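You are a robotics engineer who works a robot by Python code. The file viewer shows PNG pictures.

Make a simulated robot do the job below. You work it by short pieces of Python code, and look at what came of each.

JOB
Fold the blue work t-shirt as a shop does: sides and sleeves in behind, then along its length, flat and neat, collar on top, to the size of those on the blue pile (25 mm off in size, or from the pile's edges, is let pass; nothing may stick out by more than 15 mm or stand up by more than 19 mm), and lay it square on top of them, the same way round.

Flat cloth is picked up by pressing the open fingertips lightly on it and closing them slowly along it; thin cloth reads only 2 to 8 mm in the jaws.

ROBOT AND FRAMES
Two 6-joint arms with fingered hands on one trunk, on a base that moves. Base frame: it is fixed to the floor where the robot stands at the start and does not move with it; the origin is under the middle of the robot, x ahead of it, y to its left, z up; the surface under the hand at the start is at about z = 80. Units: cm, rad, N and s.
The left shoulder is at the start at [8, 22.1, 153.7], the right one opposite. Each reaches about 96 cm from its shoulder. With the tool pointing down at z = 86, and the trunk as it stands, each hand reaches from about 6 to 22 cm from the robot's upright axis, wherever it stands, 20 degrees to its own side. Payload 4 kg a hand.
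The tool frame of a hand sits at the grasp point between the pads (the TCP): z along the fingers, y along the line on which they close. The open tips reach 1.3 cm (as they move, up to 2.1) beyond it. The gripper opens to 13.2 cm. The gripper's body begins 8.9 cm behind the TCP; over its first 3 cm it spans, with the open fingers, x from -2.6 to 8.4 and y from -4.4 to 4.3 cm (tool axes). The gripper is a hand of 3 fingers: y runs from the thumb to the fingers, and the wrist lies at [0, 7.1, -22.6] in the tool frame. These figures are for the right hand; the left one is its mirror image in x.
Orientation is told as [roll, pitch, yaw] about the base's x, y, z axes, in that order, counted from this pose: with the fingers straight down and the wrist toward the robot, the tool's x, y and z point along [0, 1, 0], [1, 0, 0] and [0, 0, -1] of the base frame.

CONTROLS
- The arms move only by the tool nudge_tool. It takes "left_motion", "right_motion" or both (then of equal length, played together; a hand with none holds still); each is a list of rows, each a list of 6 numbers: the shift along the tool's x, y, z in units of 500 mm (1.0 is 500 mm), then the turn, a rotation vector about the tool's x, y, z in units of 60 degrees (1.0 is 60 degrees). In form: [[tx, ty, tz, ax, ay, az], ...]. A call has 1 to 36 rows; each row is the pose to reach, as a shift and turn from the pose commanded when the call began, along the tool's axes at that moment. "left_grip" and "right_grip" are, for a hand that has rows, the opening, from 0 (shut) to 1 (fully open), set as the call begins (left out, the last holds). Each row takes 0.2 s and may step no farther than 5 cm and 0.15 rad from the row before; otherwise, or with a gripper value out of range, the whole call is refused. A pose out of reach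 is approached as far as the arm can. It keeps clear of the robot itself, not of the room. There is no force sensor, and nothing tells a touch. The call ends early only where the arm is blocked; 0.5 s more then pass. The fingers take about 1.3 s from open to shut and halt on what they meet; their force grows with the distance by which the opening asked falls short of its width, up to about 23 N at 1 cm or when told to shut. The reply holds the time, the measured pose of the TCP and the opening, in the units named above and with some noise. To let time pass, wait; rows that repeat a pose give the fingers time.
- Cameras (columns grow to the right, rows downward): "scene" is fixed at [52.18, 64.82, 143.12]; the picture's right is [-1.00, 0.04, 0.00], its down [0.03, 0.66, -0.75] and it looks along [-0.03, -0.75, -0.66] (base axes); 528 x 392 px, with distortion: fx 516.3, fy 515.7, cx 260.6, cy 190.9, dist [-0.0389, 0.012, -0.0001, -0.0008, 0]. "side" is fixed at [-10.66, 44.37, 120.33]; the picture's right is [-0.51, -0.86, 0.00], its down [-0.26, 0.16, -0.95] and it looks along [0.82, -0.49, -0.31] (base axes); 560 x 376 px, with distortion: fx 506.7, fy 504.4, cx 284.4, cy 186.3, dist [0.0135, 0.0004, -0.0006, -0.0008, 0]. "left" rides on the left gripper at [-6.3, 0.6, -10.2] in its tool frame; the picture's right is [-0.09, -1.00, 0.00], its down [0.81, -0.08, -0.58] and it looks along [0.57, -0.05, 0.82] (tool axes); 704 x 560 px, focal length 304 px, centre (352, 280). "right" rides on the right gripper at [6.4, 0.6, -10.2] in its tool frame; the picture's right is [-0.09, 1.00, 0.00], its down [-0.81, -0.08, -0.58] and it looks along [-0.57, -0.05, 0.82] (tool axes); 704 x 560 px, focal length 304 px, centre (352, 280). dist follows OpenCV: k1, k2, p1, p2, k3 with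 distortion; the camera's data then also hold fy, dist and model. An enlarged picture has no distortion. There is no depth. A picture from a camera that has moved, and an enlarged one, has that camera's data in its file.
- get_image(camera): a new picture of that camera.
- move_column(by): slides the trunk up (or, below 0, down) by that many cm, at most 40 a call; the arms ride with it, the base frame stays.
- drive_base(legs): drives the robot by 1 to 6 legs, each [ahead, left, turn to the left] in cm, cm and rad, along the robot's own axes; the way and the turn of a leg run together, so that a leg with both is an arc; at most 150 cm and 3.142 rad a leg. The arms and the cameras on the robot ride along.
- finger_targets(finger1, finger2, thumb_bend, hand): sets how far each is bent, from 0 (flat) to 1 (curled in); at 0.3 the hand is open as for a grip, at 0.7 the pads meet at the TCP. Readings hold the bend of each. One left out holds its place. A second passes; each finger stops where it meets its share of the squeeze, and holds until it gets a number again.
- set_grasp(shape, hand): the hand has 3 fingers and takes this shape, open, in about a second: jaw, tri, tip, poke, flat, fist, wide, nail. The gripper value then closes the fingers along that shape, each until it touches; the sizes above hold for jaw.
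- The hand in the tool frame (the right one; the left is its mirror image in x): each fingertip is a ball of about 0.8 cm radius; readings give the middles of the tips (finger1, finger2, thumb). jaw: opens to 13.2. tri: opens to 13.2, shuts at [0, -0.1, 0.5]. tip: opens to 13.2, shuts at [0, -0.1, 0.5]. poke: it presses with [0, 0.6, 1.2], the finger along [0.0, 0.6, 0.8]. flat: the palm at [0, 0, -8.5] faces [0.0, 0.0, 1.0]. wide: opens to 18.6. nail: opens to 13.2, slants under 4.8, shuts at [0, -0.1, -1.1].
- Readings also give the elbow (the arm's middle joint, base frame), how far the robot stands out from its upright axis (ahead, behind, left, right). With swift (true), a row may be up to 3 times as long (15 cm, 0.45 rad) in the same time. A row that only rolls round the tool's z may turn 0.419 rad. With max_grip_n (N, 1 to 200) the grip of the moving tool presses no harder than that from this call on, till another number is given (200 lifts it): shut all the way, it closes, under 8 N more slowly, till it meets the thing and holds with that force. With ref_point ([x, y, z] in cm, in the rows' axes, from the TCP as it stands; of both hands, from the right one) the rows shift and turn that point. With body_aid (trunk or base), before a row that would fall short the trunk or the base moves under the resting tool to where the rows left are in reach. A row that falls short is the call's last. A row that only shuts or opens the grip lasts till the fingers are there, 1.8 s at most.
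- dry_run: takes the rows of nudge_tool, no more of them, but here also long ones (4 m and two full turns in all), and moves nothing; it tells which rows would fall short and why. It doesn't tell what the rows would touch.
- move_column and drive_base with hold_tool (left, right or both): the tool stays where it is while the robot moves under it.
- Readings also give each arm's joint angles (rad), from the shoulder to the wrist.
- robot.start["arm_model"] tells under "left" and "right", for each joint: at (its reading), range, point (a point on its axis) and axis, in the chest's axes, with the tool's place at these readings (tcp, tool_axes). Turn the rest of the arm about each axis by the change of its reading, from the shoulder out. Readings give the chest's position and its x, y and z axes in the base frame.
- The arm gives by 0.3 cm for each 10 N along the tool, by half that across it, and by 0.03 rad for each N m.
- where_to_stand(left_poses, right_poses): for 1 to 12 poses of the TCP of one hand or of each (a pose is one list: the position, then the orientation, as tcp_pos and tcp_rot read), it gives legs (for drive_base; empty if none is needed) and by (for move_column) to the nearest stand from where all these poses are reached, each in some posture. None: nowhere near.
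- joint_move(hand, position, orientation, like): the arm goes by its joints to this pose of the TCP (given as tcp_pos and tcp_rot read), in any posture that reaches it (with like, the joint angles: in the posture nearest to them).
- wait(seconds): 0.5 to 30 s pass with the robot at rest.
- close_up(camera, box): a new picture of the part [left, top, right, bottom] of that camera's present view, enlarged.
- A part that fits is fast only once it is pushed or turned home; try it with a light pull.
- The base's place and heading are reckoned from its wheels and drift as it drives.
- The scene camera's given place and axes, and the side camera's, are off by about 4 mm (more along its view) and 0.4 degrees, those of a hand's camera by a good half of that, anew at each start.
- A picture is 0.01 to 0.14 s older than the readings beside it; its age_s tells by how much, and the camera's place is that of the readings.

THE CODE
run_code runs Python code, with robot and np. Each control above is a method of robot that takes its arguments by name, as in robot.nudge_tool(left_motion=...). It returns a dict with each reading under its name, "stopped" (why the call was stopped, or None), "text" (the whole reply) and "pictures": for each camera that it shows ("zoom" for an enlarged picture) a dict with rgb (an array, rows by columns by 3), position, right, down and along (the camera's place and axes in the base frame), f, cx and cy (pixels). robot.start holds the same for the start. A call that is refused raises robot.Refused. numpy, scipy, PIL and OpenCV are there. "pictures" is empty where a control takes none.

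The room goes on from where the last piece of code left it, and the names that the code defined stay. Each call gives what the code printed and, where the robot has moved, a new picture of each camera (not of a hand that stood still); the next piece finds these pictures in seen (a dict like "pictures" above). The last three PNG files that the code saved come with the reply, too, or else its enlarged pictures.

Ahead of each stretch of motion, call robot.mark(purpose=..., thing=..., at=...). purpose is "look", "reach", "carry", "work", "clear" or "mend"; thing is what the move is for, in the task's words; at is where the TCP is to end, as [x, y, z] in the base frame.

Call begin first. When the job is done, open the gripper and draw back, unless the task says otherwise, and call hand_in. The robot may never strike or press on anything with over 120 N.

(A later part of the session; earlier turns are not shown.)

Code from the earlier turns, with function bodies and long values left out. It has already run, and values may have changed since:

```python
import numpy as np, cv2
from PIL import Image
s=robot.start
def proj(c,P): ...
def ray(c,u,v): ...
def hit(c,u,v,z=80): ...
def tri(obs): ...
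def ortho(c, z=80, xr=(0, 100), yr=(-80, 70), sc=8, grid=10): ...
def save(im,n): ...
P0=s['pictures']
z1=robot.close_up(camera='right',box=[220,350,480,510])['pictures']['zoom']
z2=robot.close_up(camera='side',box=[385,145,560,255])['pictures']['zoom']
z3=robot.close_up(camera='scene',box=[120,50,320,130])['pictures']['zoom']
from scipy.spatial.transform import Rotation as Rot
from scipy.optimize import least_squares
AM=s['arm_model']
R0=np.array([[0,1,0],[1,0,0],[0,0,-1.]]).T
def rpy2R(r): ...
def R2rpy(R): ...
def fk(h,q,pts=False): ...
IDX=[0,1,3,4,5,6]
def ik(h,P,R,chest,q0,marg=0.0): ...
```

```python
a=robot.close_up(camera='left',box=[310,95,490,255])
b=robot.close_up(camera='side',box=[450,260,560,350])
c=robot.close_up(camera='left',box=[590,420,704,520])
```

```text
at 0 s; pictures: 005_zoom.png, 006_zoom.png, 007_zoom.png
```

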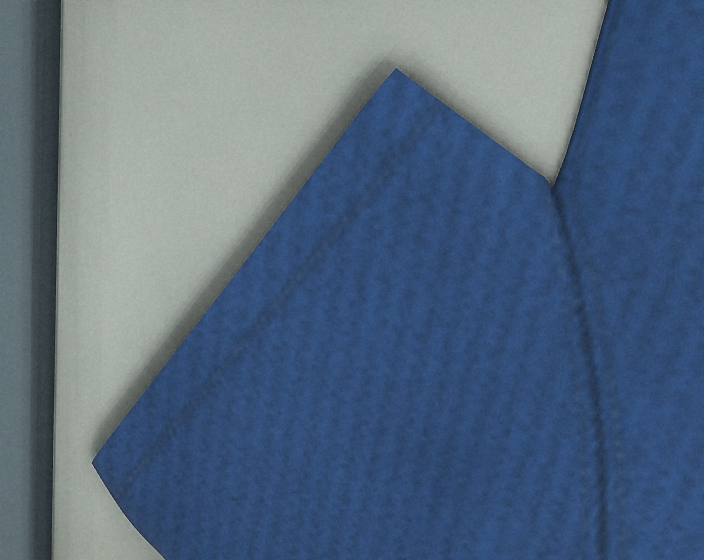

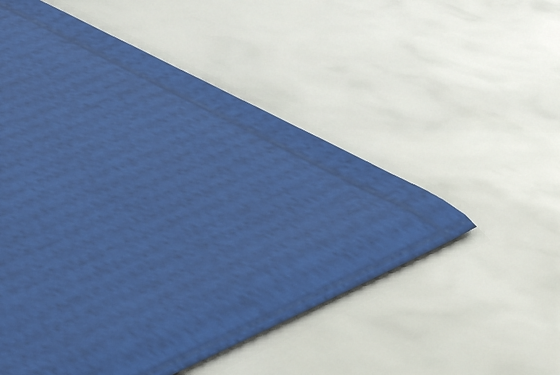

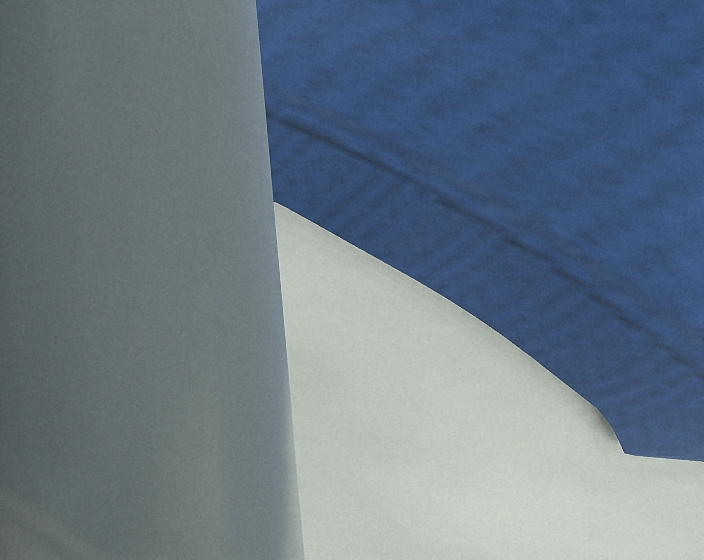

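```python
np.set_printoptions(precision=2,suppress=True,linewidth=170)
def Rz(a): return Rot.from_euler('z',a).as_matrix()
def ikb(h,P,R,base,cz,q0=None):
    # base=(x,y,heading)
    Rb=Rz(base[2]);Pc=Rb.T@(np.array(P,float)-[base[0],base[1],0]);Rc=Rb.T@R
    ch=np.array([0.7,0,cz])
    if q0 is None:
        sy=22 if h=='left' else -22
        az=np.arctan2(Pc[1]-sy,Pc[0]-8);yaw=np.arctan2(Rc[1,1],Rc[0,1]);rel=(yaw-az+np.pi)%(2*np.pi)-np.pi
        q0=[az if h=='left' else -az,.3,0,1.0,0,-1.2,rel]
    return ik(h,Pc,Rc,ch,q0)
def marg(h,q):
    rg=np.array(AM[h]['range'])[IDX];x=np.array(q)[IDX];return np.minimum(x-rg[:,0],rg[:,1]-x).min()
D=np.radians
for cz in (140,132,125):
  print('cz',cz)
  for h,P,yaws in [('left',(83,33,81.7),(-124,-150,-90)),('left',(41,33,82),(-124,-150)),('right',(72,-18,81.7),(0,135,160,-160)),('right',(52,-18,82),(0,160,-160)),
                   ('left',(13.4,33,81.7),(-56,-30,124,-90)),('left',(55,33,82),(-56,-90)),('right',(24.4,-18,81.7),(0,45,160,-160)),('right',(44,-18,82),(0,45))]:
    for y in yaws:
        q,e=ikb(h,P,rpy2R([0,0,D(y)]),(0,0,0),cz)
        pts=fk(h,q,True)[2]+[.7,0,cz]
        print(h,P,y,'err %.1f m %.2f'%(e,marg(h,q)),q[IDX],'elb',pts[3].round(0),'wr',pts[5].round(0))
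```

```text
0. 103.] wr [ 35.  29. 105.]
right (72, -18, 81.7) 0 err 5.9 m 0.18 [-0.06  0.99  0.21  0.04 -1.79  0.06] elb [ 42. -20. 123.] wr [ 72. -18. 107.]
right (72, -18, 81.7) 135 err 18.6 m 0.00 [ 0.09  0.87  0.03  0.68 -0.06  3.  ] elb [ 39. -25. 119.] wr [ 64. -27.  95.]
right (72, -18, 81.7) 160 err 10.8 m 0.00 [ 0.04  0.97  0.03  0.35 -0.32  3.  ] elb [ 41. -24. 122.] wr [ 68. -25. 100.]
right (72, -18, 81.7) -160 err 9.3 m 0.00 [-0.17  0.62  0.77 -0.22 -0.7  -3.  ] elb [ 33. -18. 112.] wr [ 65. -12. 102.]
right (52, -18, 82) 0 err 7.6 m 0.00 [-0.08  0.73  0.47  0.06 -2.01  0.09] elb [ 36. -20. 115.] wr [ 67. -17.  99.]
right (52, -18, 82) 160 err 12.7 m 0.00 [ 0.16 -0.1   1.77  0.24 -0.93  3.  ] elb [  8. -22. 102.] wr [ 42. -27. 102.]
right (52, -18, 82) -160 err 8.4 m 0.00 [-0.26 -0.07  1.77 -0.18 -0.99 -3.  ] elb [  9. -22. 102.] wr [ 43. -13. 103.]
left (13.4, 33, 81.7) -56 err 0.0 m 0.30 [ 0.51 -0.77  2.27 -0.7  -1.57 -1.46] elb [-12.  11. 110.] wr [ 17.  27. 104.]
left (13.4, 33, 81.7) -30 err 0.0 m 0.15 [ 0.58 -0.68  2.24 -0.64 -1.85 -1.2 ] elb [ -9.  11. 108.] wr [ 20.  29. 104.]
left (13.4, 33, 81.7) 124 err 2.3 m 0.00 [ 1.4  -0.63  2.2   0.49 -2.01  0.89] elb [  5.   3. 107.] wr [ 11.  37. 104.]
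left (13.4, 33, 81.7) -90 err 0.0 m 0.26 [ 0.65 -0.89  2.3  -0.64 -1.04 -2.  ] elb [-13.   6. 113.] wr [ 13.  26. 104.]
left (55, 33, 82) -56 err 0.0 m 0.08 [ 0.1   0.36  1.27 -0.65 -1.93 -1.22] elb [ 25.  24. 106.] wr [ 59.  27. 105.]
left (55, 33, 82) -90 err 0.0 m 0.40 [ 0.08  0.24  1.44 -0.7  -1.6  -1.71] elb [ 21.  23. 105.] wr [ 55.  26. 105.]
right (24.4, -18, 81.7) 0 err 7.6 m 0.00 [-0.27 -0.57  2.1   0.17 -2.01  0.32] elb [ -8. -27. 106.] wr [ 25. -18. 101.]
right (24.4, -18, 81.7) 45 err 6.3 m 0.00 [-0.28 -0.55  2.11 -0.33 -2.01 -0.61] elb [ -7. -27. 106.] wr [ 25. -17. 102.]
right (24.4, -18, 81.7) 160 err 7.4 m 0.00 [ 0.33 -0.88  2.28  0.24 -0.7   3.  ] elb [-17. -13. 113.] wr [ 14. -24. 104.]
right (24.4, -18, 81.7) -160 err 1.9 m 0.00 [-0.42 -0.8   2.28 -0.12 -0.78 -3.  ] elb [-14. -32. 111.] wr [ 17. -18. 104.]
right (44, -18, 82) 0 err 10.4 m 0.00 [-0.11  0.01  1.54  0.08 -2.01  0.14] elb [ 12. -22. 103.] wr [ 46. -18.  98.]
right (44, -18, 82) 45 err 7.1 m 0.00 [-0.17  0.01  1.61 -0.44 -2.01 -0.78] elb [ 12. -21. 103.] wr [ 46. -16. 101.]
cz 132
left (83, 33, 81.7) -124 err 3.6 m 0.18 [ 0.08  1.08  0.21 -0.69 -0.88 -1.9 ] elb [ 43.  25. 118.] wr [ 75.  27. 105.]
left (83, 33, 81.7) -150 err 2.1 m 0.18 [ 0.11  1.08  0.21 -0.43 -0.65 -2.46] elb [ 43.  26. 118.] wr [ 74.  29. 105.]
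left (83, 33, 81.7) -90 err 6.4 m 0.18 [ 0.06  1.1   0.21 -0.73 -1.23 -1.4 ] elb [ 43.  24. 118.] wr [ 75.  26. 106.]
left (41, 33, 82) -124 err 0.0 m 0.39 [ 0.18 -0.2   2.17 -0.48 -1.46 -2.42] elb [ 5. 21. 95.] wr [ 37.  27. 105.]
left (41, 33, 82) -150 err 0.0 m 0.10 [ 0.27 -0.24  2.21 -0.17 -1.29 -2.9 ] elb [ 3. 21. 95.] wr [ 35.  29. 105.]
right (72, -18, 81.7) 0 err 3.3 m 0.07 [-0.06  1.09  0.21  0.04 -1.94  0.06] elb [ 43. -20. 118.] wr [ 75. -18. 106.]
right (72, -18, 81.7) 135 err 21.7 m 0.00 [ 0.13  0.99  0.03  0.59 -0.3   3.  ] elb [ 41. -26. 115.] wr [ 69. -30.  94.]
right (72, -18, 81.7) 160 err 13.8 m 0.00 [ 0.07  0.54  1.14  0.2  -0.96  3.  ] elb [ 31. -24. 102.] wr [ 65. -26. 102.]
right (72, -18, 81.7) -160 err 10.4 m 0.00 [-0.17  0.54  1.17 -0.17 -0.99 -3.  ] elb [ 30. -18. 102.] wr [ 64. -12. 103.]
right (52, -18, 82) 0 err 10.9 m 0.00 [-0.08  1.06  0.03  0.06 -2.01  0.08] elb [ 43. -19. 117.] wr [ 71. -17.  98.]
right (52, -18, 82) 160 err 13.6 m 0.00 [ 0.16 -0.08  1.99  0.19 -1.16  3.  ] elb [  9. -22.  94.] wr [ 42. -27. 102.]
right (52, -18, 82) -160 err 9.2 m 0.00 [-0.26 -0.04  1.98 -0.15 -1.22 -3.  ] elb [ 11. -22.  94.] wr [ 43. -13. 103.]
left (13.4, 33, 81.7) -56 err 0.0 m 0.06 [ 0.51 -0.79  2.51 -0.71 -1.74 -1.61] elb [-13.  10. 103.] wr [ 17.  27. 104.]
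left (13.4, 33, 81.7) -30 err 0.4 m 0.00 [ 0.61 -0.69  2.47 -0.7  -2.01 -1.37] elb [ -9.  10. 101.] wr [ 19.  30. 104.]
left (13.4, 33, 81.7) 124 err 5.2 m 0.00 [ 1.25 -0.72  2.45  0.55 -2.01  1.11] elb [  1.   1. 101.] wr [ 12.  34. 103.]
left (13.4, 33, 81.7) -90 err 0.0 m 0.02 [ 0.65 -0.93  2.54 -0.58 -1.21 -2.12] elb [-14.   5. 107.] wr [ 13.  26. 104.]
left (55, 33, 82) -56 err 2.8 m 0.00 [ 0.12  0.35  1.47 -0.7  -2.01 -1.37] elb [25. 24. 98.] wr [ 58.  28. 103.]
left (55, 33, 82) -90 err 0.0 m 0.23 [ 0.08  0.26  1.64 -0.71 -1.77 -1.85] elb [22. 23. 97.] wr [ 55.  26. 105.]
right (24.4, -18, 81.7) 0 err 11.4 m 0.00 [-0.37 -0.71  2.36  0.22 -2.01  0.46] elb [-12. -30. 101.] wr [ 20. -18. 100.]
right (24.4, -18, 81.7) 45 err 9.9 m 0.00 [-0.15 -0.67  2.37 -0.38 -2.01 -0.78] elb [-12. -25. 100.] wr [ 22. -20. 101.]
right (24.4, -18, 81.7) 160 err 7.6 m 0.00 [ 0.37 -0.95  2.53  0.23 -0.88  3.  ] elb [-18. -12. 107.] wr [ 14. -24. 104.]
right (24.4, -18, 81.7) -160 err 2.0 m 0.00 [-0.44 -0.83  2.52 -0.13 -0.99 -3.  ] elb [-14. -33. 104.] wr [ 17. -18. 104.]
right (44, -18, 82) 0 err 15.6 m 0.00 [-0.12 -0.13  1.85  0.09 -2.01  0.17] elb [  7. -22.  94.] wr [ 41. -18.  96.]
right (44, -18, 82) 45 err 11.9 m 0.00 [-0.13 -0.08  1.87 -0.48 -2.01 -0.9 ] elb [  9. -22.  94.] wr [ 43. -18.  98.]
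cz 125
left (83, 33, 81.7) -124 err 1.6 m 0.18 [ 0.07  1.18  0.21 -0.64 -0.99 -1.98] elb [ 44.  25. 114.] wr [ 77.  27. 105.]
left (83, 33, 81.7) -150 err 0.1 m 0.18 [ 0.11  1.17  0.21 -0.38 -0.77 -2.54] elb [ 44.  26. 114.] wr [ 77.  29. 104.]
left (83, 33, 81.7) -90 err 4.6 m 0.18 [ 0.06  1.19  0.21 -0.71 -1.32 -1.47] elb [ 44.  24. 115.] wr [ 77.  26. 105.]
left (41, 33, 82) -124 err 0.0 m 0.25 [ 0.18 -0.12  2.32 -0.48 -1.66 -2.52] elb [ 8. 22. 87.] wr [ 37.  27. 105.]
left (41, 33, 82) -150 err 0.0 m 0.06 [ 0.27 -0.16  2.36 -0.16 -1.52 -2.94] elb [ 6. 21. 87.] wr [ 35.  29. 105.]
right (72, -18, 81.7) 0 err 1.6 m 0.00 [-0.06  1.23  0.11  0.04 -2.01  0.06] elb [ 45. -20. 116.] wr [ 77. -18. 105.]
right (72, -18, 81.7) 135 err 26.3 m 0.00 [ 0.17  0.53  1.29  0.23 -1.05  3.  ] elb [ 30. -26.  95.] wr [ 64. -31.  99.]
right (72, -18, 81.7) 160 err 14.6 m 0.00 [ 0.06  0.56  1.34  0.12 -1.18  3.  ] elb [ 31. -23.  95.] wr [ 65. -25. 103.]
right (72, -18, 81.7) -160 err 11.1 m 0.00 [-0.16  0.56  1.34 -0.11 -1.2  -3.  ] elb [ 31. -18.  95.] wr [ 64. -13. 103.]
right (52, -18, 82) 0 err 19.7 m 0.00 [-0.1   0.13  1.67  0.09 -2.01  0.16] elb [ 17. -21.  88.] wr [ 51. -18.  92.]
right (52, -18, 82) 160 err 14.4 m 0.00 [ 0.12  0.01  2.13  0.11 -1.41  3.  ] elb [ 12. -23.  88.] wr [ 43. -26. 103.]
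right (52, -18, 82) -160 err 9.8 m 0.00 [-0.24  0.04  2.12 -0.1  -1.44 -3.  ] elb [ 13. -21.  88.] wr [ 43. -13. 104.]
left (13.4, 33, 81.7) -56 err 4.1 m 0.00 [ 0.45 -0.66  2.57 -0.79 -1.96 -1.73] elb [-10.  13.  93.] wr [ 20.  28. 101.]
left (13.4, 33, 81.7) -30 err 4.1 m 0.00 [ 0.74 -0.65  2.57 -0.74 -2.01 -1.58] elb [-6.  9. 93.] wr [ 18.  31. 101.]
left (13.4, 33, 81.7) 124 err 8.1 m 0.00 [ 1.13 -0.73  2.57  0.59 -2.01  1.29] elb [-1.  2. 94.] wr [ 13.  33. 100.]
left (13.4, 33, 81.7) -90 err 5.8 m 0.00 [ 0.49 -0.84  2.57 -0.66 -1.43 -2.07] elb [-14.  10.  97.] wr [16. 26. 99.]
left (55, 33, 82) -56 err 6.7 m 0.00 [ 0.13  0.35  1.61 -0.75 -2.01 -1.5 ] elb [25. 24. 91.] wr [ 57.  29. 101.]
left (55, 33, 82) -90 err 0.0 m 0.09 [ 0.08  0.32  1.77 -0.75 -1.92 -1.98] elb [24. 23. 91.] wr [ 55.  26. 105.]
right (24.4, -18, 81.7) 0 err 14.3 m 0.00 [-0.51 -0.81  2.57  0.27 -2.01  0.63] elb [-13. -34.  96.] wr [ 17. -17.  99.]
right (24.4, -18, 81.7) 45 err 12.8 m 0.00 [-0.03 -0.75  2.57 -0.42 -2.01 -0.95] elb [-14. -23.  95.] wr [ 20. -22. 100.]
right (24.4, -18, 81.7) 160 err 9.6 m 0.00 [ 0.38 -0.91  2.57  0.25 -0.94  3.  ] elb [-17. -12.  99.] wr [ 15. -25.  98.]
right (24.4, -18, 81.7) -160 err 5.4 m 0.00 [-0.46 -0.73  2.57 -0.14 -1.16 -3.  ] elb [-12. -32.  95.] wr [ 19. -17. 100.]
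right (44, -18, 82) 0 err 19.8 m 0.00 [-0.13 -0.23  2.08  0.11 -2.01  0.2 ] elb [  3. -23.  88.] wr [ 37. -18.  93.]
right (44, -18, 82) 45 err 15.9 m 0.00 [-0.1  -0.14  2.07 -0.52 -2.01 -1.01] elb [  7. -22.  87.] wr [ 40. -19.  96.]
at 0 s; pictures: none, as the robot has not moved
```

```python
def rod(a,t):
    K=np.array([[0,-a[2],a[1]],[a[2],0,-a[0]],[-a[1],a[0],0]]);return np.eye(3)+np.sin(t)*K+(1-np.cos(t))*K@K
MD={}
for h in AM:
    m=AM[h];ax=np.array(m['axis'])[IDX];ax/=np.linalg.norm(ax,axis=1)[:,None]
    U,_,Vt=np.linalg.svd(np.array(m['tool_axes']).T)
    MD[h]=(ax,np.array(m['point'])[IDX],np.array(m['at'])[IDX],np.array(m['tcp']),U@Vt,np.array(m['range'])[IDX])
def fk6(h,x):
    ax,pt,at,tcp,TA,_=MD[h];R=np.eye(3);t=np.zeros(3);PP=np.zeros((6,3));AA=np.zeros((6,3))
    for i in range(6):
        PP[i]=R@pt[i]+t;AA[i]=R@ax[i];Ri=rod(ax[i],x[i]-at[i]);t=R@(pt[i]-Ri@pt[i])+t;R=R@Ri
    return R@tcp+t,R@TA,PP,AA
def rv(R): return cv2.Rodrigues(np.ascontiguousarray(R))[0].ravel()
def ik6(h,P,R,base,cz,x0=None):
    Rb=Rz(base[2]);o=np.array([base[0],base[1],0]);ch=np.array([0.7,-.1,cz]);Pc=Rb.T@(np.array(P,float)-o)-ch;Rc=Rb.T@R
    sg=1 if h=='left' else -1;rg=MD[h][5]
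    if x0 is None:
        w=Pc+Rc@[0,7.1,-22.6];az=np.arctan2(w[1]-22*sg,w[0]-7.4);yaw=np.arctan2(Rc[1,1],Rc[0,1]);rel=(yaw-az+np.pi)%(2*np.pi)-np.pi
        x0=[sg*az,.2,1.4,0.5*np.sin(sg*rel),-1.2,sg*rel]
    x=np.clip(np.array(x0,float),rg[:,0],rg[:,1])
    for it in range(40):
        p,r,PP,AA=fk6(h,x);e=np.r_[Pc-p,30*rv(Rc@r.T)]
        if np.linalg.norm(e)<.01:break
        J=np.vstack([np.cross(AA,p-PP).T,30*AA.T]);dx=J.T@np.linalg.solve(J@J.T+.5*np.eye(6),e)
        dx*=min(1,.4/np.abs(dx).max());x=np.clip(x+dx,rg[:,0],rg[:,1]);x[2]=max(x[2],.25)
    m=np.minimum(x-rg[:,0],rg[:,1]-x);m[2]=min(m[2],x[2]-.3)
    return x,np.linalg.norm(e),m.min(),(PP+ch)@Rb.T+o
def Y(y,p=0,r=0): return rpy2R([D(r),D(p),D(y)])
def score(poses,base,cz,vb=False):
    mm=9;ez=999
    for h,P,R in poses:
        x,e,m,PP=ik6(h,P,R,base,cz)
        if e>.1:m=-e
        mm=min(mm,m);ez=min(ez,PP[2][2])
        if vb:print(h,np.array(P),R2rpy(R)*57.3,'e%.1f m%.2f'%(e,m),x,'elb',PP[2].round(0),'wr',PP[4].round(0))
    return mm,ez
far=[('left',(82.5,32,81.8),Y(-158)),('left',(44,32,82.5),Y(-150)),('left',(62,32,98),Y(-155)),('right',(69.7,-17.5,81.8),Y(158)),('right',(56,-17.5,82.5),Y(158))]
res=[]
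for by in (0,5,10,15):
  for hd in (0,-10,-15,-20,-25):
    for cz in (128,132,136,140):
        res.append((*score(far,(0,by,D(hd)),cz),by,hd,cz))
res.sort(reverse=True)
for r in res[:14]:print(np.array(r))
z=robot.close_up(camera='scene',box=[430,180,528,330])
```

```text
[  0.19  99.6   10.   -15.   136.  ]
[  0.18  94.96  10.   -10.   132.  ]
[  0.16 100.08  10.   -20.   136.  ]
[  0.16  99.16  10.   -10.   136.  ]
[  0.16  95.36  10.   -15.   132.  ]
[  0.15  90.71  10.   -10.   128.  ]
[  0.15  99.95  15.   -20.   136.  ]
[  0.13  96.25  15.   -25.   132.  ]
[  0.13  99.43  15.   -15.   136.  ]
[  0.13  95.81  10.   -20.   132.  ]
[  0.13  99.13   5.   -10.   136.  ]
[  0.12  91.02  10.   -15.   128.  ]
[  0.12  95.69  15.   -20.   132.  ]
[  0.11  95.2   15.   -15.   132.  ]
at 0 s; pictures: 008_zoom.png
```

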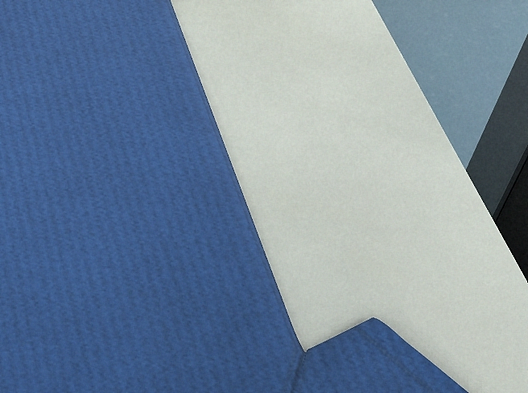

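```python
from scipy.interpolate import PchipInterpolator, CubicSpline
H=('left','right');last=s;CMD={}
def sync(r,hands=H):
    global last;last=r
    for h in hands: CMD[h]=(np.array(r[h+'_tcp_pos'],float),rpy2R(r[h+'_tcp_rot']))
def rep(r=None):
    r=r or last
    print('t',r['t'],'stopped',r['stopped'],'base',r['robot x, y, heading'],'chest',r['chest position'])
    for h in H: print(h,r[h+'_tcp_pos'],np.degrees(r[h+'_tcp_rot']).round(1),'cmd',CMD[h][0].round(2),'w',r[h+'_grip_width'],'tips',r[h+'_fingertips'],'q',np.array(r[h+'_joint angles'])[IDX])
def tips(h,r=None):
    r=r or last;return np.array(r[h+'_tcp_pos'])+np.array(r[h+'_fingertips'])@rpy2R(r[h+'_tcp_rot']).T
def path(h,keys,n,ease=False,start=None):
    # keys: [(fraction, position, R)], smooth through them from the commanded pose
    P,R=start or CMD[h];T=[0]+[k[0] for k in keys];Ps=[P]+[np.array(k[1],float) for k in keys]
    E=np.array([R2rpy(R)]+[R2rpy(k[2]) for k in keys]);E[:,2]=np.unwrap(E[:,2])
    fp=PchipInterpolator(T,np.array(Ps));fe=PchipInterpolator(T,E)
    t=np.arange(1,n+1)/n
    if ease:t=.5*t+.5*(1-np.cos(np.pi*t))/2
    return [(fp(a),rpy2R(fe(a))) for a in t]
def rows(h,poses):
    P,R=CMD[h];return [list(map(float,np.r_[R.T@(p-P)/50,Rot.from_matrix(R.T@r).as_rotvec()/D(60)])) for p,r in poses]
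def steps(h,poses):
    a=[CMD[h]]+poses
    return round(max(np.linalg.norm(a[i+1][0]-a[i][0]) for i in range(len(poses))),2),round(max(np.linalg.norm(rv(a[i][1].T@a[i+1][1])) for i in range(len(poses))),3)
def check(h,poses,base=None,cz=None,x=None):
    base=base if base is not None else last['robot x, y, heading'];cz=cz or last['chest position'][2]
    if x is None:x=np.array(last[h+'_joint angles'])[IDX]
    out=[]
    for p,r in poses:
        x,e,m,PP=ik6(h,p,r,base,cz,x);out.append((e,m,PP[2][2],PP[4][0]))
    o=np.array(out);print(h,'steps',steps(h,poses),'err %.2f margin %.2f elbow z %.0f wrist x %.0f'%(o[:,0].max(),o[:,1].min(),o[:,2].min(),o[:,3].max()))
    return o
def dry(L=None,R=None):
    kw={}
    if L:kw['left_motion']=rows('left',L)
    if R:kw['right_motion']=rows('right',R)
    return robot.dry_run(**kw)
def go(L=None,R=None,wl=None,wr=None,**kw):
    global last
    if L:kw['left_motion']=rows('left',L)
    if R:kw['right_motion']=rows('right',R)
    if wl is not None:kw['left_grip']=float(wl/13.2)
    if wr is not None:kw['right_grip']=float(wr/13.2)
    r=robot.nudge_tool(**kw);last=r
    if L:CMD['left']=L[-1]
    if R:CMD['right']=R[-1]
    if r['stopped']:print('STOPPED',r['text'])
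    return r
sync(s)
robot.mark(purpose='reach',thing='far sleeve and far hem corner of the blue t-shirt',at=[81.5,32,90])
r=robot.drive_base(legs=[[0,10,float(D(-15))]]);sync(r);rep()
L=path('left',[(.5,(77,21,104),Y(-85,-12)),(1,(81,31.5,108),Y(-158))],22)
Rr=path('right',[(.4,(64,-15,101),Y(55,-5)),(1,(69.5,-17.5,108),Y(158))],22)
check('left',L);check('right',Rr);print(dry(L,Rr)['text'])
```

```text
t 2.2 stopped None base [1.26, 10.36, -0.257] chest [1.98, 9.96, 153.7]
left [77.4, 12.75, 100.58] [  0.  -28.5 -15. ] cmd [ 77.4   12.75 100.58] w 13.2 tips [[-1.18, 7.36, 0.54], [1.13, 7.39, 0.5], [-0.02, -7.48, 0.52]] q [-0.    0.64  0.99  0.   -1.83 -0.  ]
right [61.68, -12.62, 99.79] [  0.    0.1 -14.9] cmd [ 61.68 -12.62  99.79] w 13.2 tips [[1.26, 7.43, 0.48], [-1.23, 7.42, 0.52], [-0.04, -7.54, 0.38]] q [-0.24  0.92  0.42  0.17 -2.02  0.26]
left steps (np.float64(1.25), np.float64(0.119)) err 0.00 margin 0.14 elbow z 126 wrist x 77
right steps (np.float64(0.92), np.float64(0.14)) err 3.38 margin -0.05 elbow z 126 wrist x 69
every row is in reach
left fingertips at the last pose, as now bent (base frame): [[73.5, 29.9, 107.6], [74.4, 27.7, 107.6], [87.8, 34.4, 107.7]]
right fingertips at the last pose, as now bent (base frame): [[61.8, -15.8, 107.7], [62.7, -13.6, 107.7], [76.1, -20.3, 107.8]]
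at 2 s; pictures: scene, right, left, side
```

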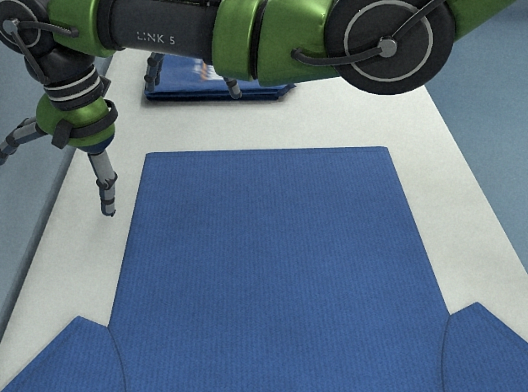

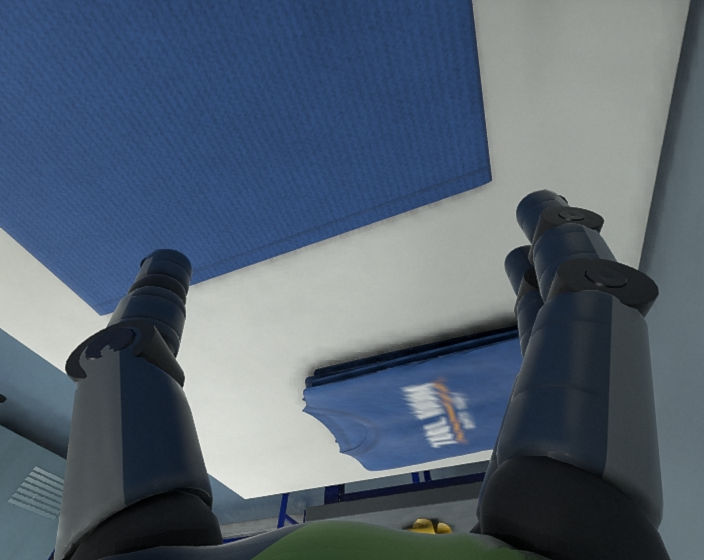

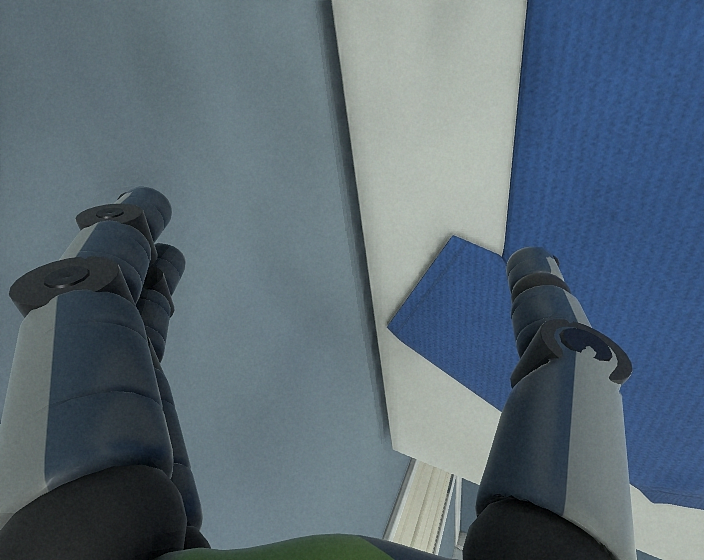

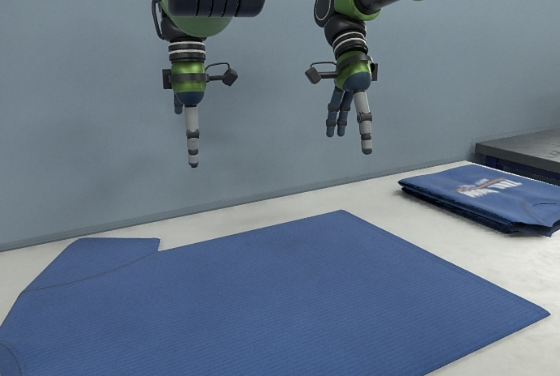

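```python
P1=dict(seen)
Rr=path('right',[(.35,(65,-14.5,100),Y(45,-10)),(1,(69.5,-17.5,108),Y(158))],22)
o=check('right',Rr);print(o[:,0])
d=dry(L,Rr);print(d['text'])
r=go(L,Rr,wl=4.4,wr=4.4);rep()
if not r['stopped']:
    P2=r['pictures']
    cz=r['chest position'][2]
    r=robot.move_column(by=float(136-cz));sync(r);rep()
```

```text
right steps (np.float64(0.94), np.float64(0.143)) err 0.01 margin -0.01 elbow z 126 wrist x 68
[0.01 0.   0.   0.   0.   0.   0.   0.   0.   0.   0.   0.   0.   0.   0.   0.   0.   0.   0.   0.   0.   0.  ]
every row is in reach
left fingertips at the last pose, as now bent (base frame): [[73.5, 29.9, 107.6], [74.4, 27.7, 107.6], [87.8, 34.4, 107.7]]
right fingertips at the last pose, as now bent (base frame): [[61.8, -15.8, 107.7], [62.7, -13.6, 107.7], [76.1, -20.3, 107.8]]
t 8.0 stopped None base [1.26, 10.36, -0.257] chest [1.96, 10.12, 153.71]
left [80.77, 31.51, 108.05] [   0.2    0.  -158. ] cmd [ 81.   31.5 108. ] w 4.33 tips [[-1.23, 2.97, 0.49], [1.15, 3.01, 0.5], [-0.05, -2.98, 0.34]] q [ 0.25  0.62  1.22 -0.27 -1.19 -2.73]
right [69.17, -17.45, 108.23] [  0.2   0.1 157.8] cmd [ 69.5 -17.5 108. ] w 4.36 tips [[1.24, 3.01, 0.45], [-1.22, 3.09, 0.48], [-0.04, -3.12, 0.44]] q [-0.24  0.62  1.23 -0.25 -1.19 -2.77]
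t 10.9 stopped None base [1.26, 10.36, -0.257] chest [1.88, 10.13, 136.04]
left [80.78, 31.53, 90.46] [   0.2    0.  -158. ] cmd [80.78 31.53 90.46] w 4.33 tips [[-1.23, 2.97, 0.49], [1.15, 3.01, 0.5], [-0.05, -2.98, 0.34]] q [ 0.25  0.62  1.22 -0.27 -1.19 -2.73]
right [69.12, -17.46, 90.57] [  0.2   0.1 157.8] cmd [ 69.12 -17.46  90.57] w 4.36 tips [[1.24, 3.01, 0.45], [-1.22, 3.09, 0.48], [-0.04, -3.12, 0.44]] q [-0.23  0.62  1.23 -0.25 -1.19 -2.77]
at 11 s; pictures: scene, right, left, side
```

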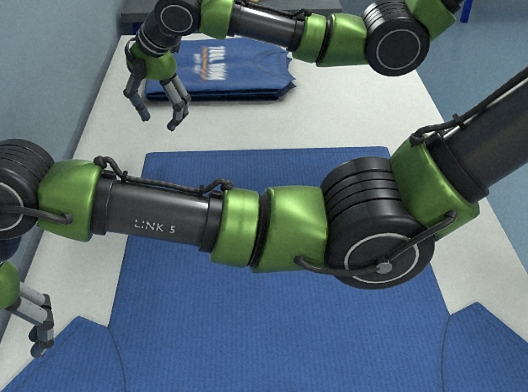

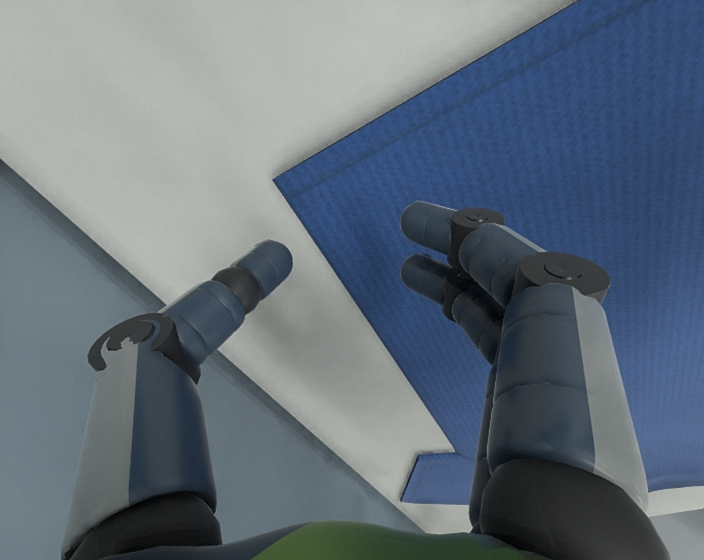

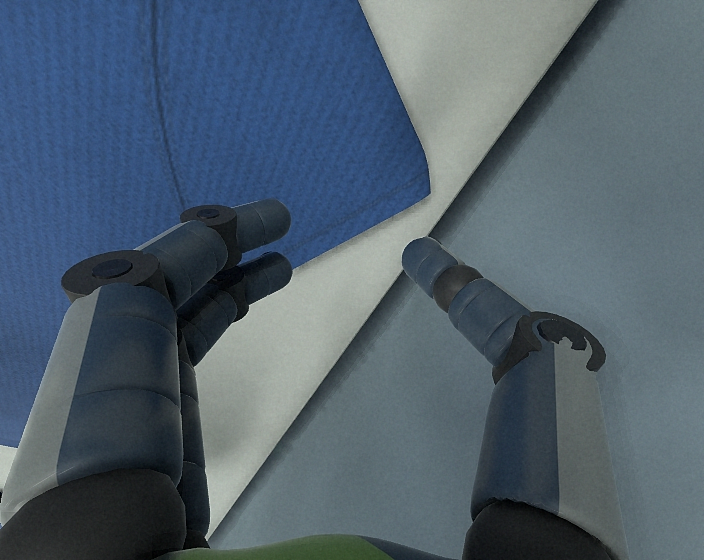

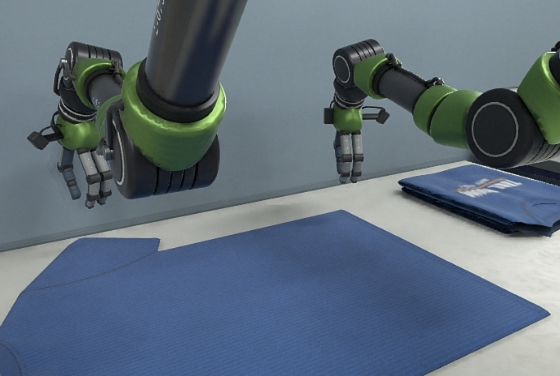

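```python
P3=dict(seen)
save(np.hstack([P2['left']['rgb'],P2['right']['rgb']]),'a.png')
def both(P,z=80.3,**k):
    return np.hstack([ortho(P['left'],z=z,**k),ortho(P['right'],z=z,**k)])
save(np.vstack([np.hstack([ortho(Q['left'],z=80.3,xr=(65,92),yr=(15,50),sc=20,grid=5),ortho(Q['right'],z=80.3,xr=(55,82),yr=(-35,0),sc=20,grid=5)]) for Q in (P2,P3)]),'o1.png')
c=P3['left'];Pt,Rt=CMD['left']
for uv in [(606,355),(578,330),(62,280),(403,258),(290,215)]:
    d=Rt.T@ray(c,*uv);o=Rt.T@(c['position']-Pt)
    print(uv,[ (o+d*(x-o[0])/d[0]).round(1) for x in (-1.2,0)])
```

```text
Traceback (most recent call last):
  File "code10", line 3, in <module>
    save(np.hstack([P2['left']['rgb'],P2['right']['rgb']]),'a.png')
                    ~~^^^^^^^^
KeyError: 'left'
at 11 s; pictures: none, as the robot has not moved
```

```python
print(P2.keys())
P3=dict(seen)
save(np.vstack([np.hstack([ortho(Q['left'],z=80.3,xr=(65,92),yr=(15,50),sc=20,grid=5),ortho(Q['right'],z=80.3,xr=(55,82),yr=(-35,0),sc=20,grid=5)]) for Q in (P1,P3)]),'o1.png')
c=P3['left'];Pt,Rt=CMD['left']
for uv in [(606,355),(578,330),(62,280),(403,258),(290,215)]:
    d=Rt.T@ray(c,*uv);o=Rt.T@(c['position']-Pt)
    print(uv,[ (o+d*(x-o[0])/d[0]).round(1) for x in (-1.2,0)])
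print(tri([(P0['left'],327,228),(P1['left'],387.5,326),(P3['left'],430.5,193)]))
print(tri([(P0['right'],441.5,269.5),(P1['right'],492,181),(P3['right'],273,179.5)]))
print(tri([(P0['left'],413,115),(P1['left'],453.5,235.5),(P3['right'],416,453)]))
```

```text
dict_keys([])
(606, 355) [array([-1.2, -6.1, -5.2]), array([ 0. , -7.6, -4. ])]
(578, 330) [array([-1.2, -5.9, -4.3]), array([ 0. , -7.4, -3. ])]
(62, 280) [array([-1.2,  7.5, -3.8]), array([ 0. ,  9.2, -2.3])]
(403, 258) [array([-1.2, -1.6, -1.3]), array([ 0. , -2.2,  0.8])]
(290, 215) [array([-1.2,  2.6,  1.4]), array([0. , 3.1, 4.1])]
(array([86.56, 32.99, 79.34]), [0.4164457647552449, 0.21013052964544113, 0.32281377243938564])
(array([ 73.34, -20.  ,  80.5 ]), [0.3181859389283485, 0.30097488715421794, 0.250866257648133])
(array([77.99, 18.88, 80.4 ]), [0.23998581824103649, 0.3886667043017954, 0.26702460798017236])
at 11 s; pictures: o1.png
```

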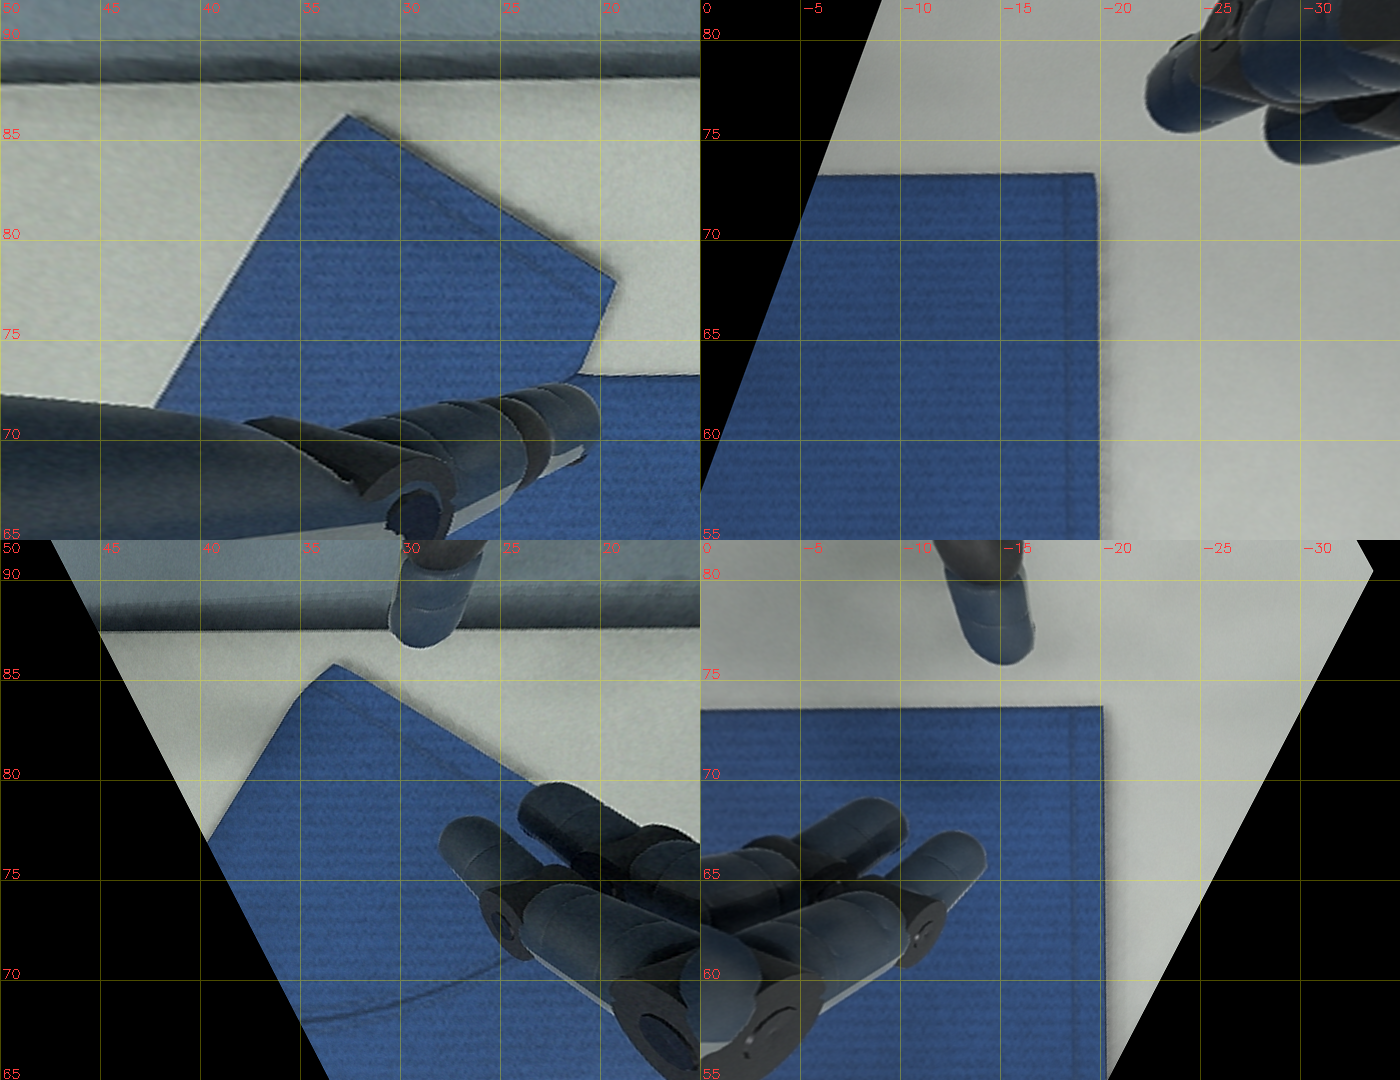

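```python
print(last['left_bend'],last['right_bend'])
for h in H:
    r=robot.finger_targets(finger1=0.69,finger2=0.69,thumb_bend=0.41,hand=h);last=r
rep();print(last['left_bend'],last['right_bend'])
```

```text
[0.57, 0.57, 0.57] [0.57, 0.57, 0.57]
t 12.8 stopped None base [1.26, 10.36, -0.257] chest [1.91, 10.13, 136.03]
left [80.79, 31.51, 90.39] [   0.2    0.  -158. ] cmd [80.78 31.53 90.46] w 5.28 tips [[-1.1, 0.98, 0.52], [1.16, 0.99, 0.5], [-0.01, -5.65, 0.55]] q [ 0.25  0.62  1.21 -0.27 -1.19 -2.73]
right [69.14, -17.46, 90.51] [  0.2   0.1 157.8] cmd [ 69.12 -17.46  90.57] w 5.32 tips [[1.18, 1.12, 0.41], [-1.22, 1.1, 0.47], [0.03, -5.71, 0.43]] q [-0.23  0.62  1.23 -0.25 -1.19 -2.77]
[0.69, 0.69, 0.4] [0.68, 0.68, 0.41]
at 13 s; pictures: scene, right, left, side
```

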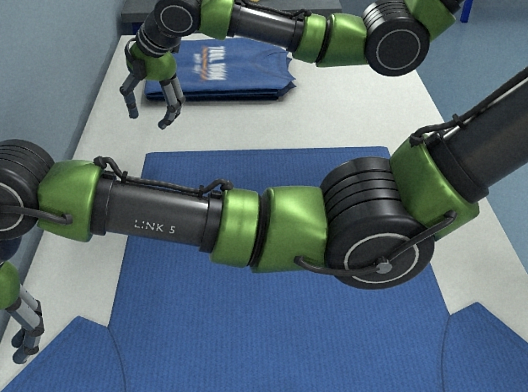

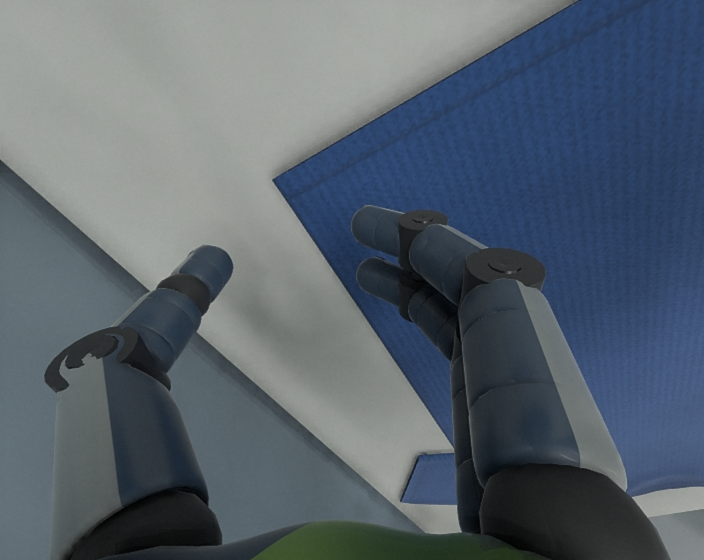

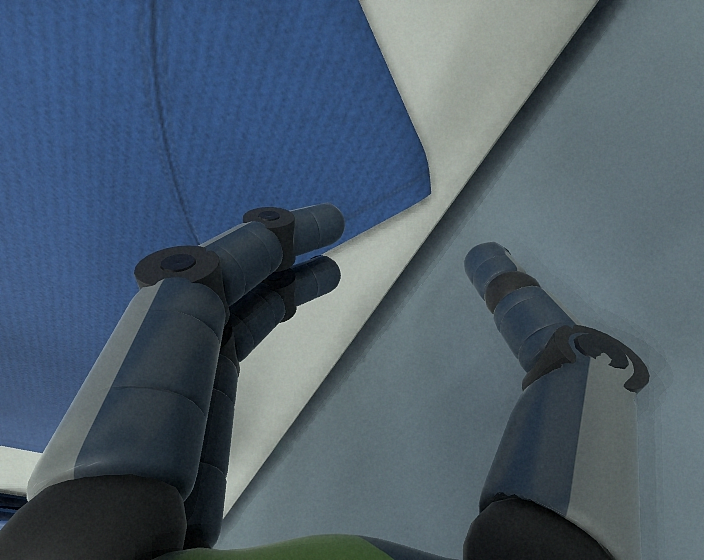

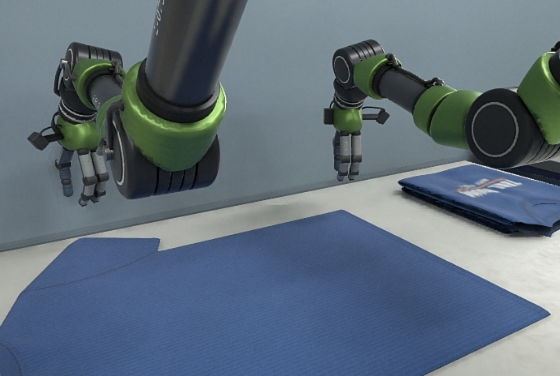

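```python
robot.mark(purpose='reach',thing='far sleeve and far hem corner of the blue t-shirt',at=[79.8,30.8,81.5])
L=path('left',[(.6,(79.8,30.8,84.5),Y(-158)),(1,(79.8,30.8,82.0),Y(-158))],7)
Rr=path('right',[(.6,(67.6,-16.3,84.5),Y(152)),(1,(67.6,-16.3,82.0),Y(152))],7)
check('left',L);check('right',Rr)
r=go(L,Rr);rep();print(tips('left'),tips('right'))
```

```text
left steps (np.float64(1.72), np.float64(0.001)) err 0.00 margin 0.29 elbow z 107 wrist x 74
right steps (np.float64(1.84), np.float64(0.037)) err 0.00 margin 0.30 elbow z 107 wrist x 62
t 15.4 stopped None base [1.26, 10.36, -0.257] chest [1.89, 10.13, 136.03]
left [79.83, 30.85, 81.89] [   0.2    0.  -158. ] cmd [79.8 30.8 82. ] w 5.28 tips [[-1.1, 0.98, 0.52], [1.16, 0.99, 0.5], [-0.01, -5.65, 0.55]] q [ 0.24  0.58  1.04 -0.3  -0.98 -2.65]
right [67.6, -16.23, 81.94] [  0.   -0.2 152.4] cmd [ 67.6 -16.3  82. ] w 5.26 tips [[1.25, 1.04, 0.46], [-1.2, 1.02, 0.47], [0.03, -5.71, 0.43]] q [-0.26  0.56  1.07 -0.36 -1.03 -2.56]
[[78.51 31.5  81.37]
 [79.35 29.4  81.39]
 [85.07 32.97 81.34]] [[ 66.1  -16.86  81.48]
 [ 67.25 -14.69  81.47]
 [ 72.65 -18.9   81.49]]
at 15 s; pictures: scene, right, left, side
```

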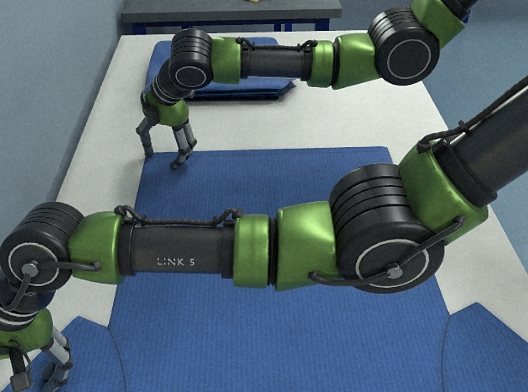

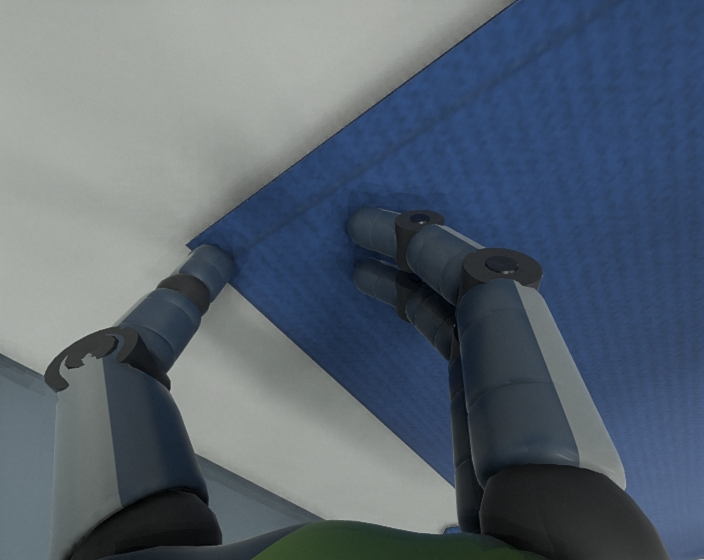

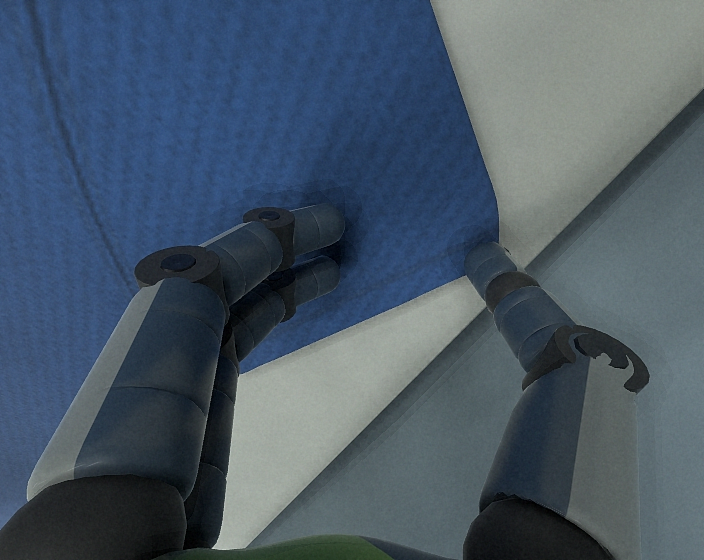

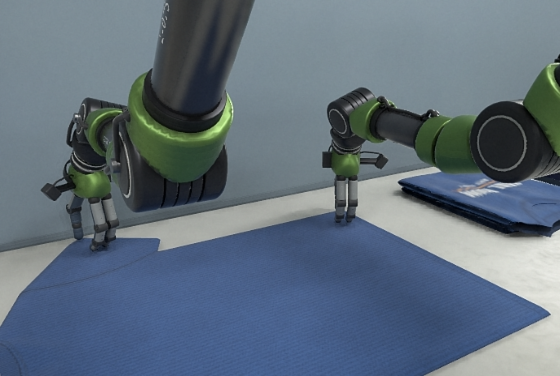

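```python
def dz(h,d,n=2):
    P,R=CMD[h];d=np.array([0,0,d]) if np.isscalar(d) else np.array(d,float)
    return [(P+d*(i+1)/n,R) for i in range(n)]
P4=dict(seen)
r=go(dz('left',-.55),dz('right',-.6));rep();print(tips('left'),tips('right'))
```

```text
t 16.2 stopped None base [1.26, 10.36, -0.257] chest [1.78, 10.16, 136.05]
left [79.86, 30.88, 81.52] [   0.2    0.1 -158. ] cmd [79.8  30.8  81.45] w 5.28 tips [[-1.1, 0.98, 0.52], [1.16, 0.99, 0.5], [-0.01, -5.65, 0.55]] q [ 0.24  0.58  1.02 -0.31 -0.96 -2.64]
right [67.56, -16.25, 81.61] [  0.   -0.1 152.4] cmd [ 67.6 -16.3  81.4] w 5.21 tips [[1.15, 0.9, 0.44], [-1.25, 0.88, 0.48], [0.03, -5.71, 0.43]] q [-0.26  0.56  1.06 -0.36 -1.01 -2.56]
[[78.54 31.53 80.99]
 [79.38 29.43 81.02]
 [85.1  33.   80.98]] [[ 66.23 -16.85  81.17]
 [ 67.36 -14.73  81.13]
 [ 72.61 -18.92  81.17]]
at 16 s; pictures: scene, right, left, side
```

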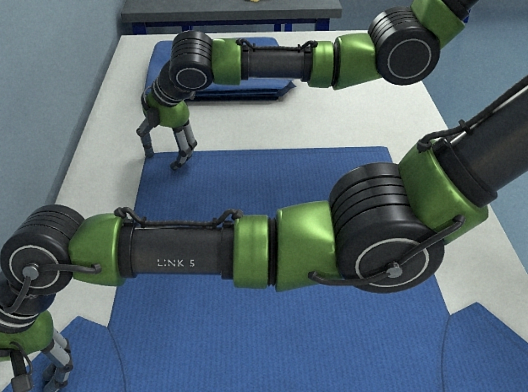

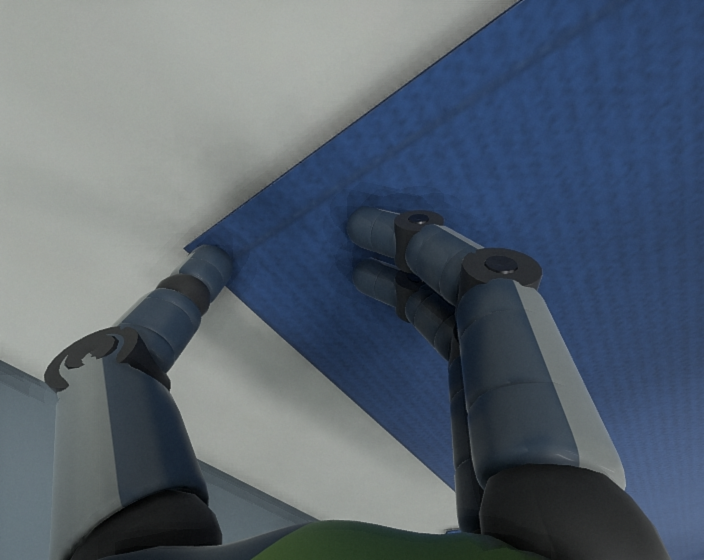

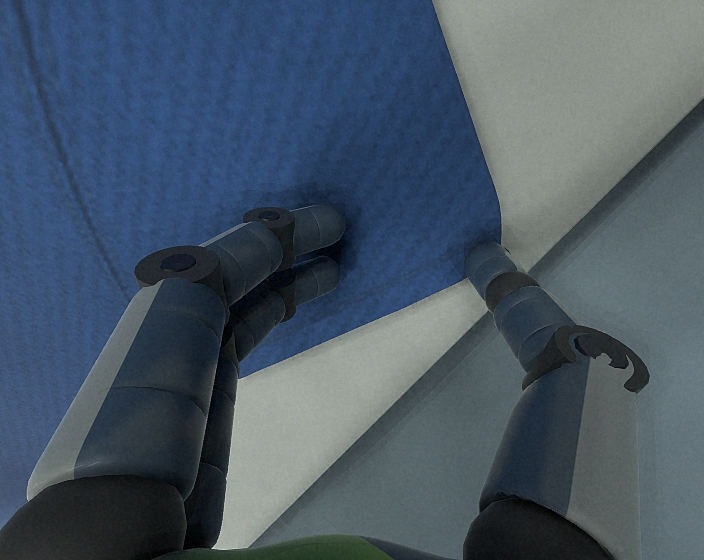

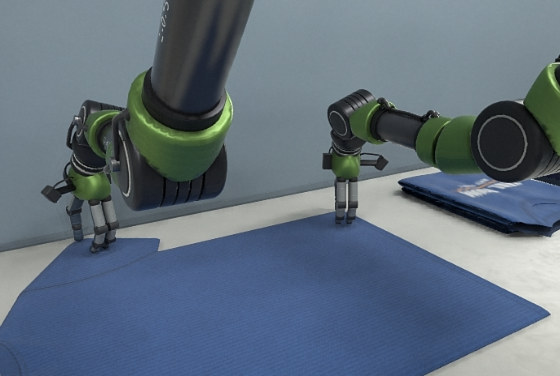

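```python
robot.mark(purpose='work',thing='pinch the far sleeve and hem corner',at=[79.8,30.8,81.5])
for h in H:
    for b in (.55,.72):
        r=robot.finger_targets(thumb_bend=b,hand=h);last=r
        print(h,r[h+'_tcp_pos'],r[h+'_grip_width'],r[h+'_fingertips'],r[h+'_bend'])
```

```text
left [79.87, 30.88, 81.51] 3.08 [[-1.1, 0.98, 0.52], [1.16, 0.99, 0.5], [-0.03, -3.51, 0.34]] [0.69, 0.69, 0.54]
left [79.87, 30.89, 81.51] 0.55 [[-1.1, 0.98, 0.52], [1.16, 0.99, 0.5], [0.09, -0.72, 0.32]] [0.69, 0.69, 0.71]
right [67.59, -16.23, 81.62] 3.04 [[1.15, 0.9, 0.44], [-1.25, 0.88, 0.48], [-0.01, -3.54, 0.34]] [0.69, 0.69, 0.55]
right [67.6, -16.22, 81.62] 0.62 [[1.15, 0.9, 0.44], [-1.24, 1.0, 0.53], [-0.02, -0.84, 0.38]] [0.69, 0.69, 0.72]
at 20 s; pictures: scene, right, left, side
```

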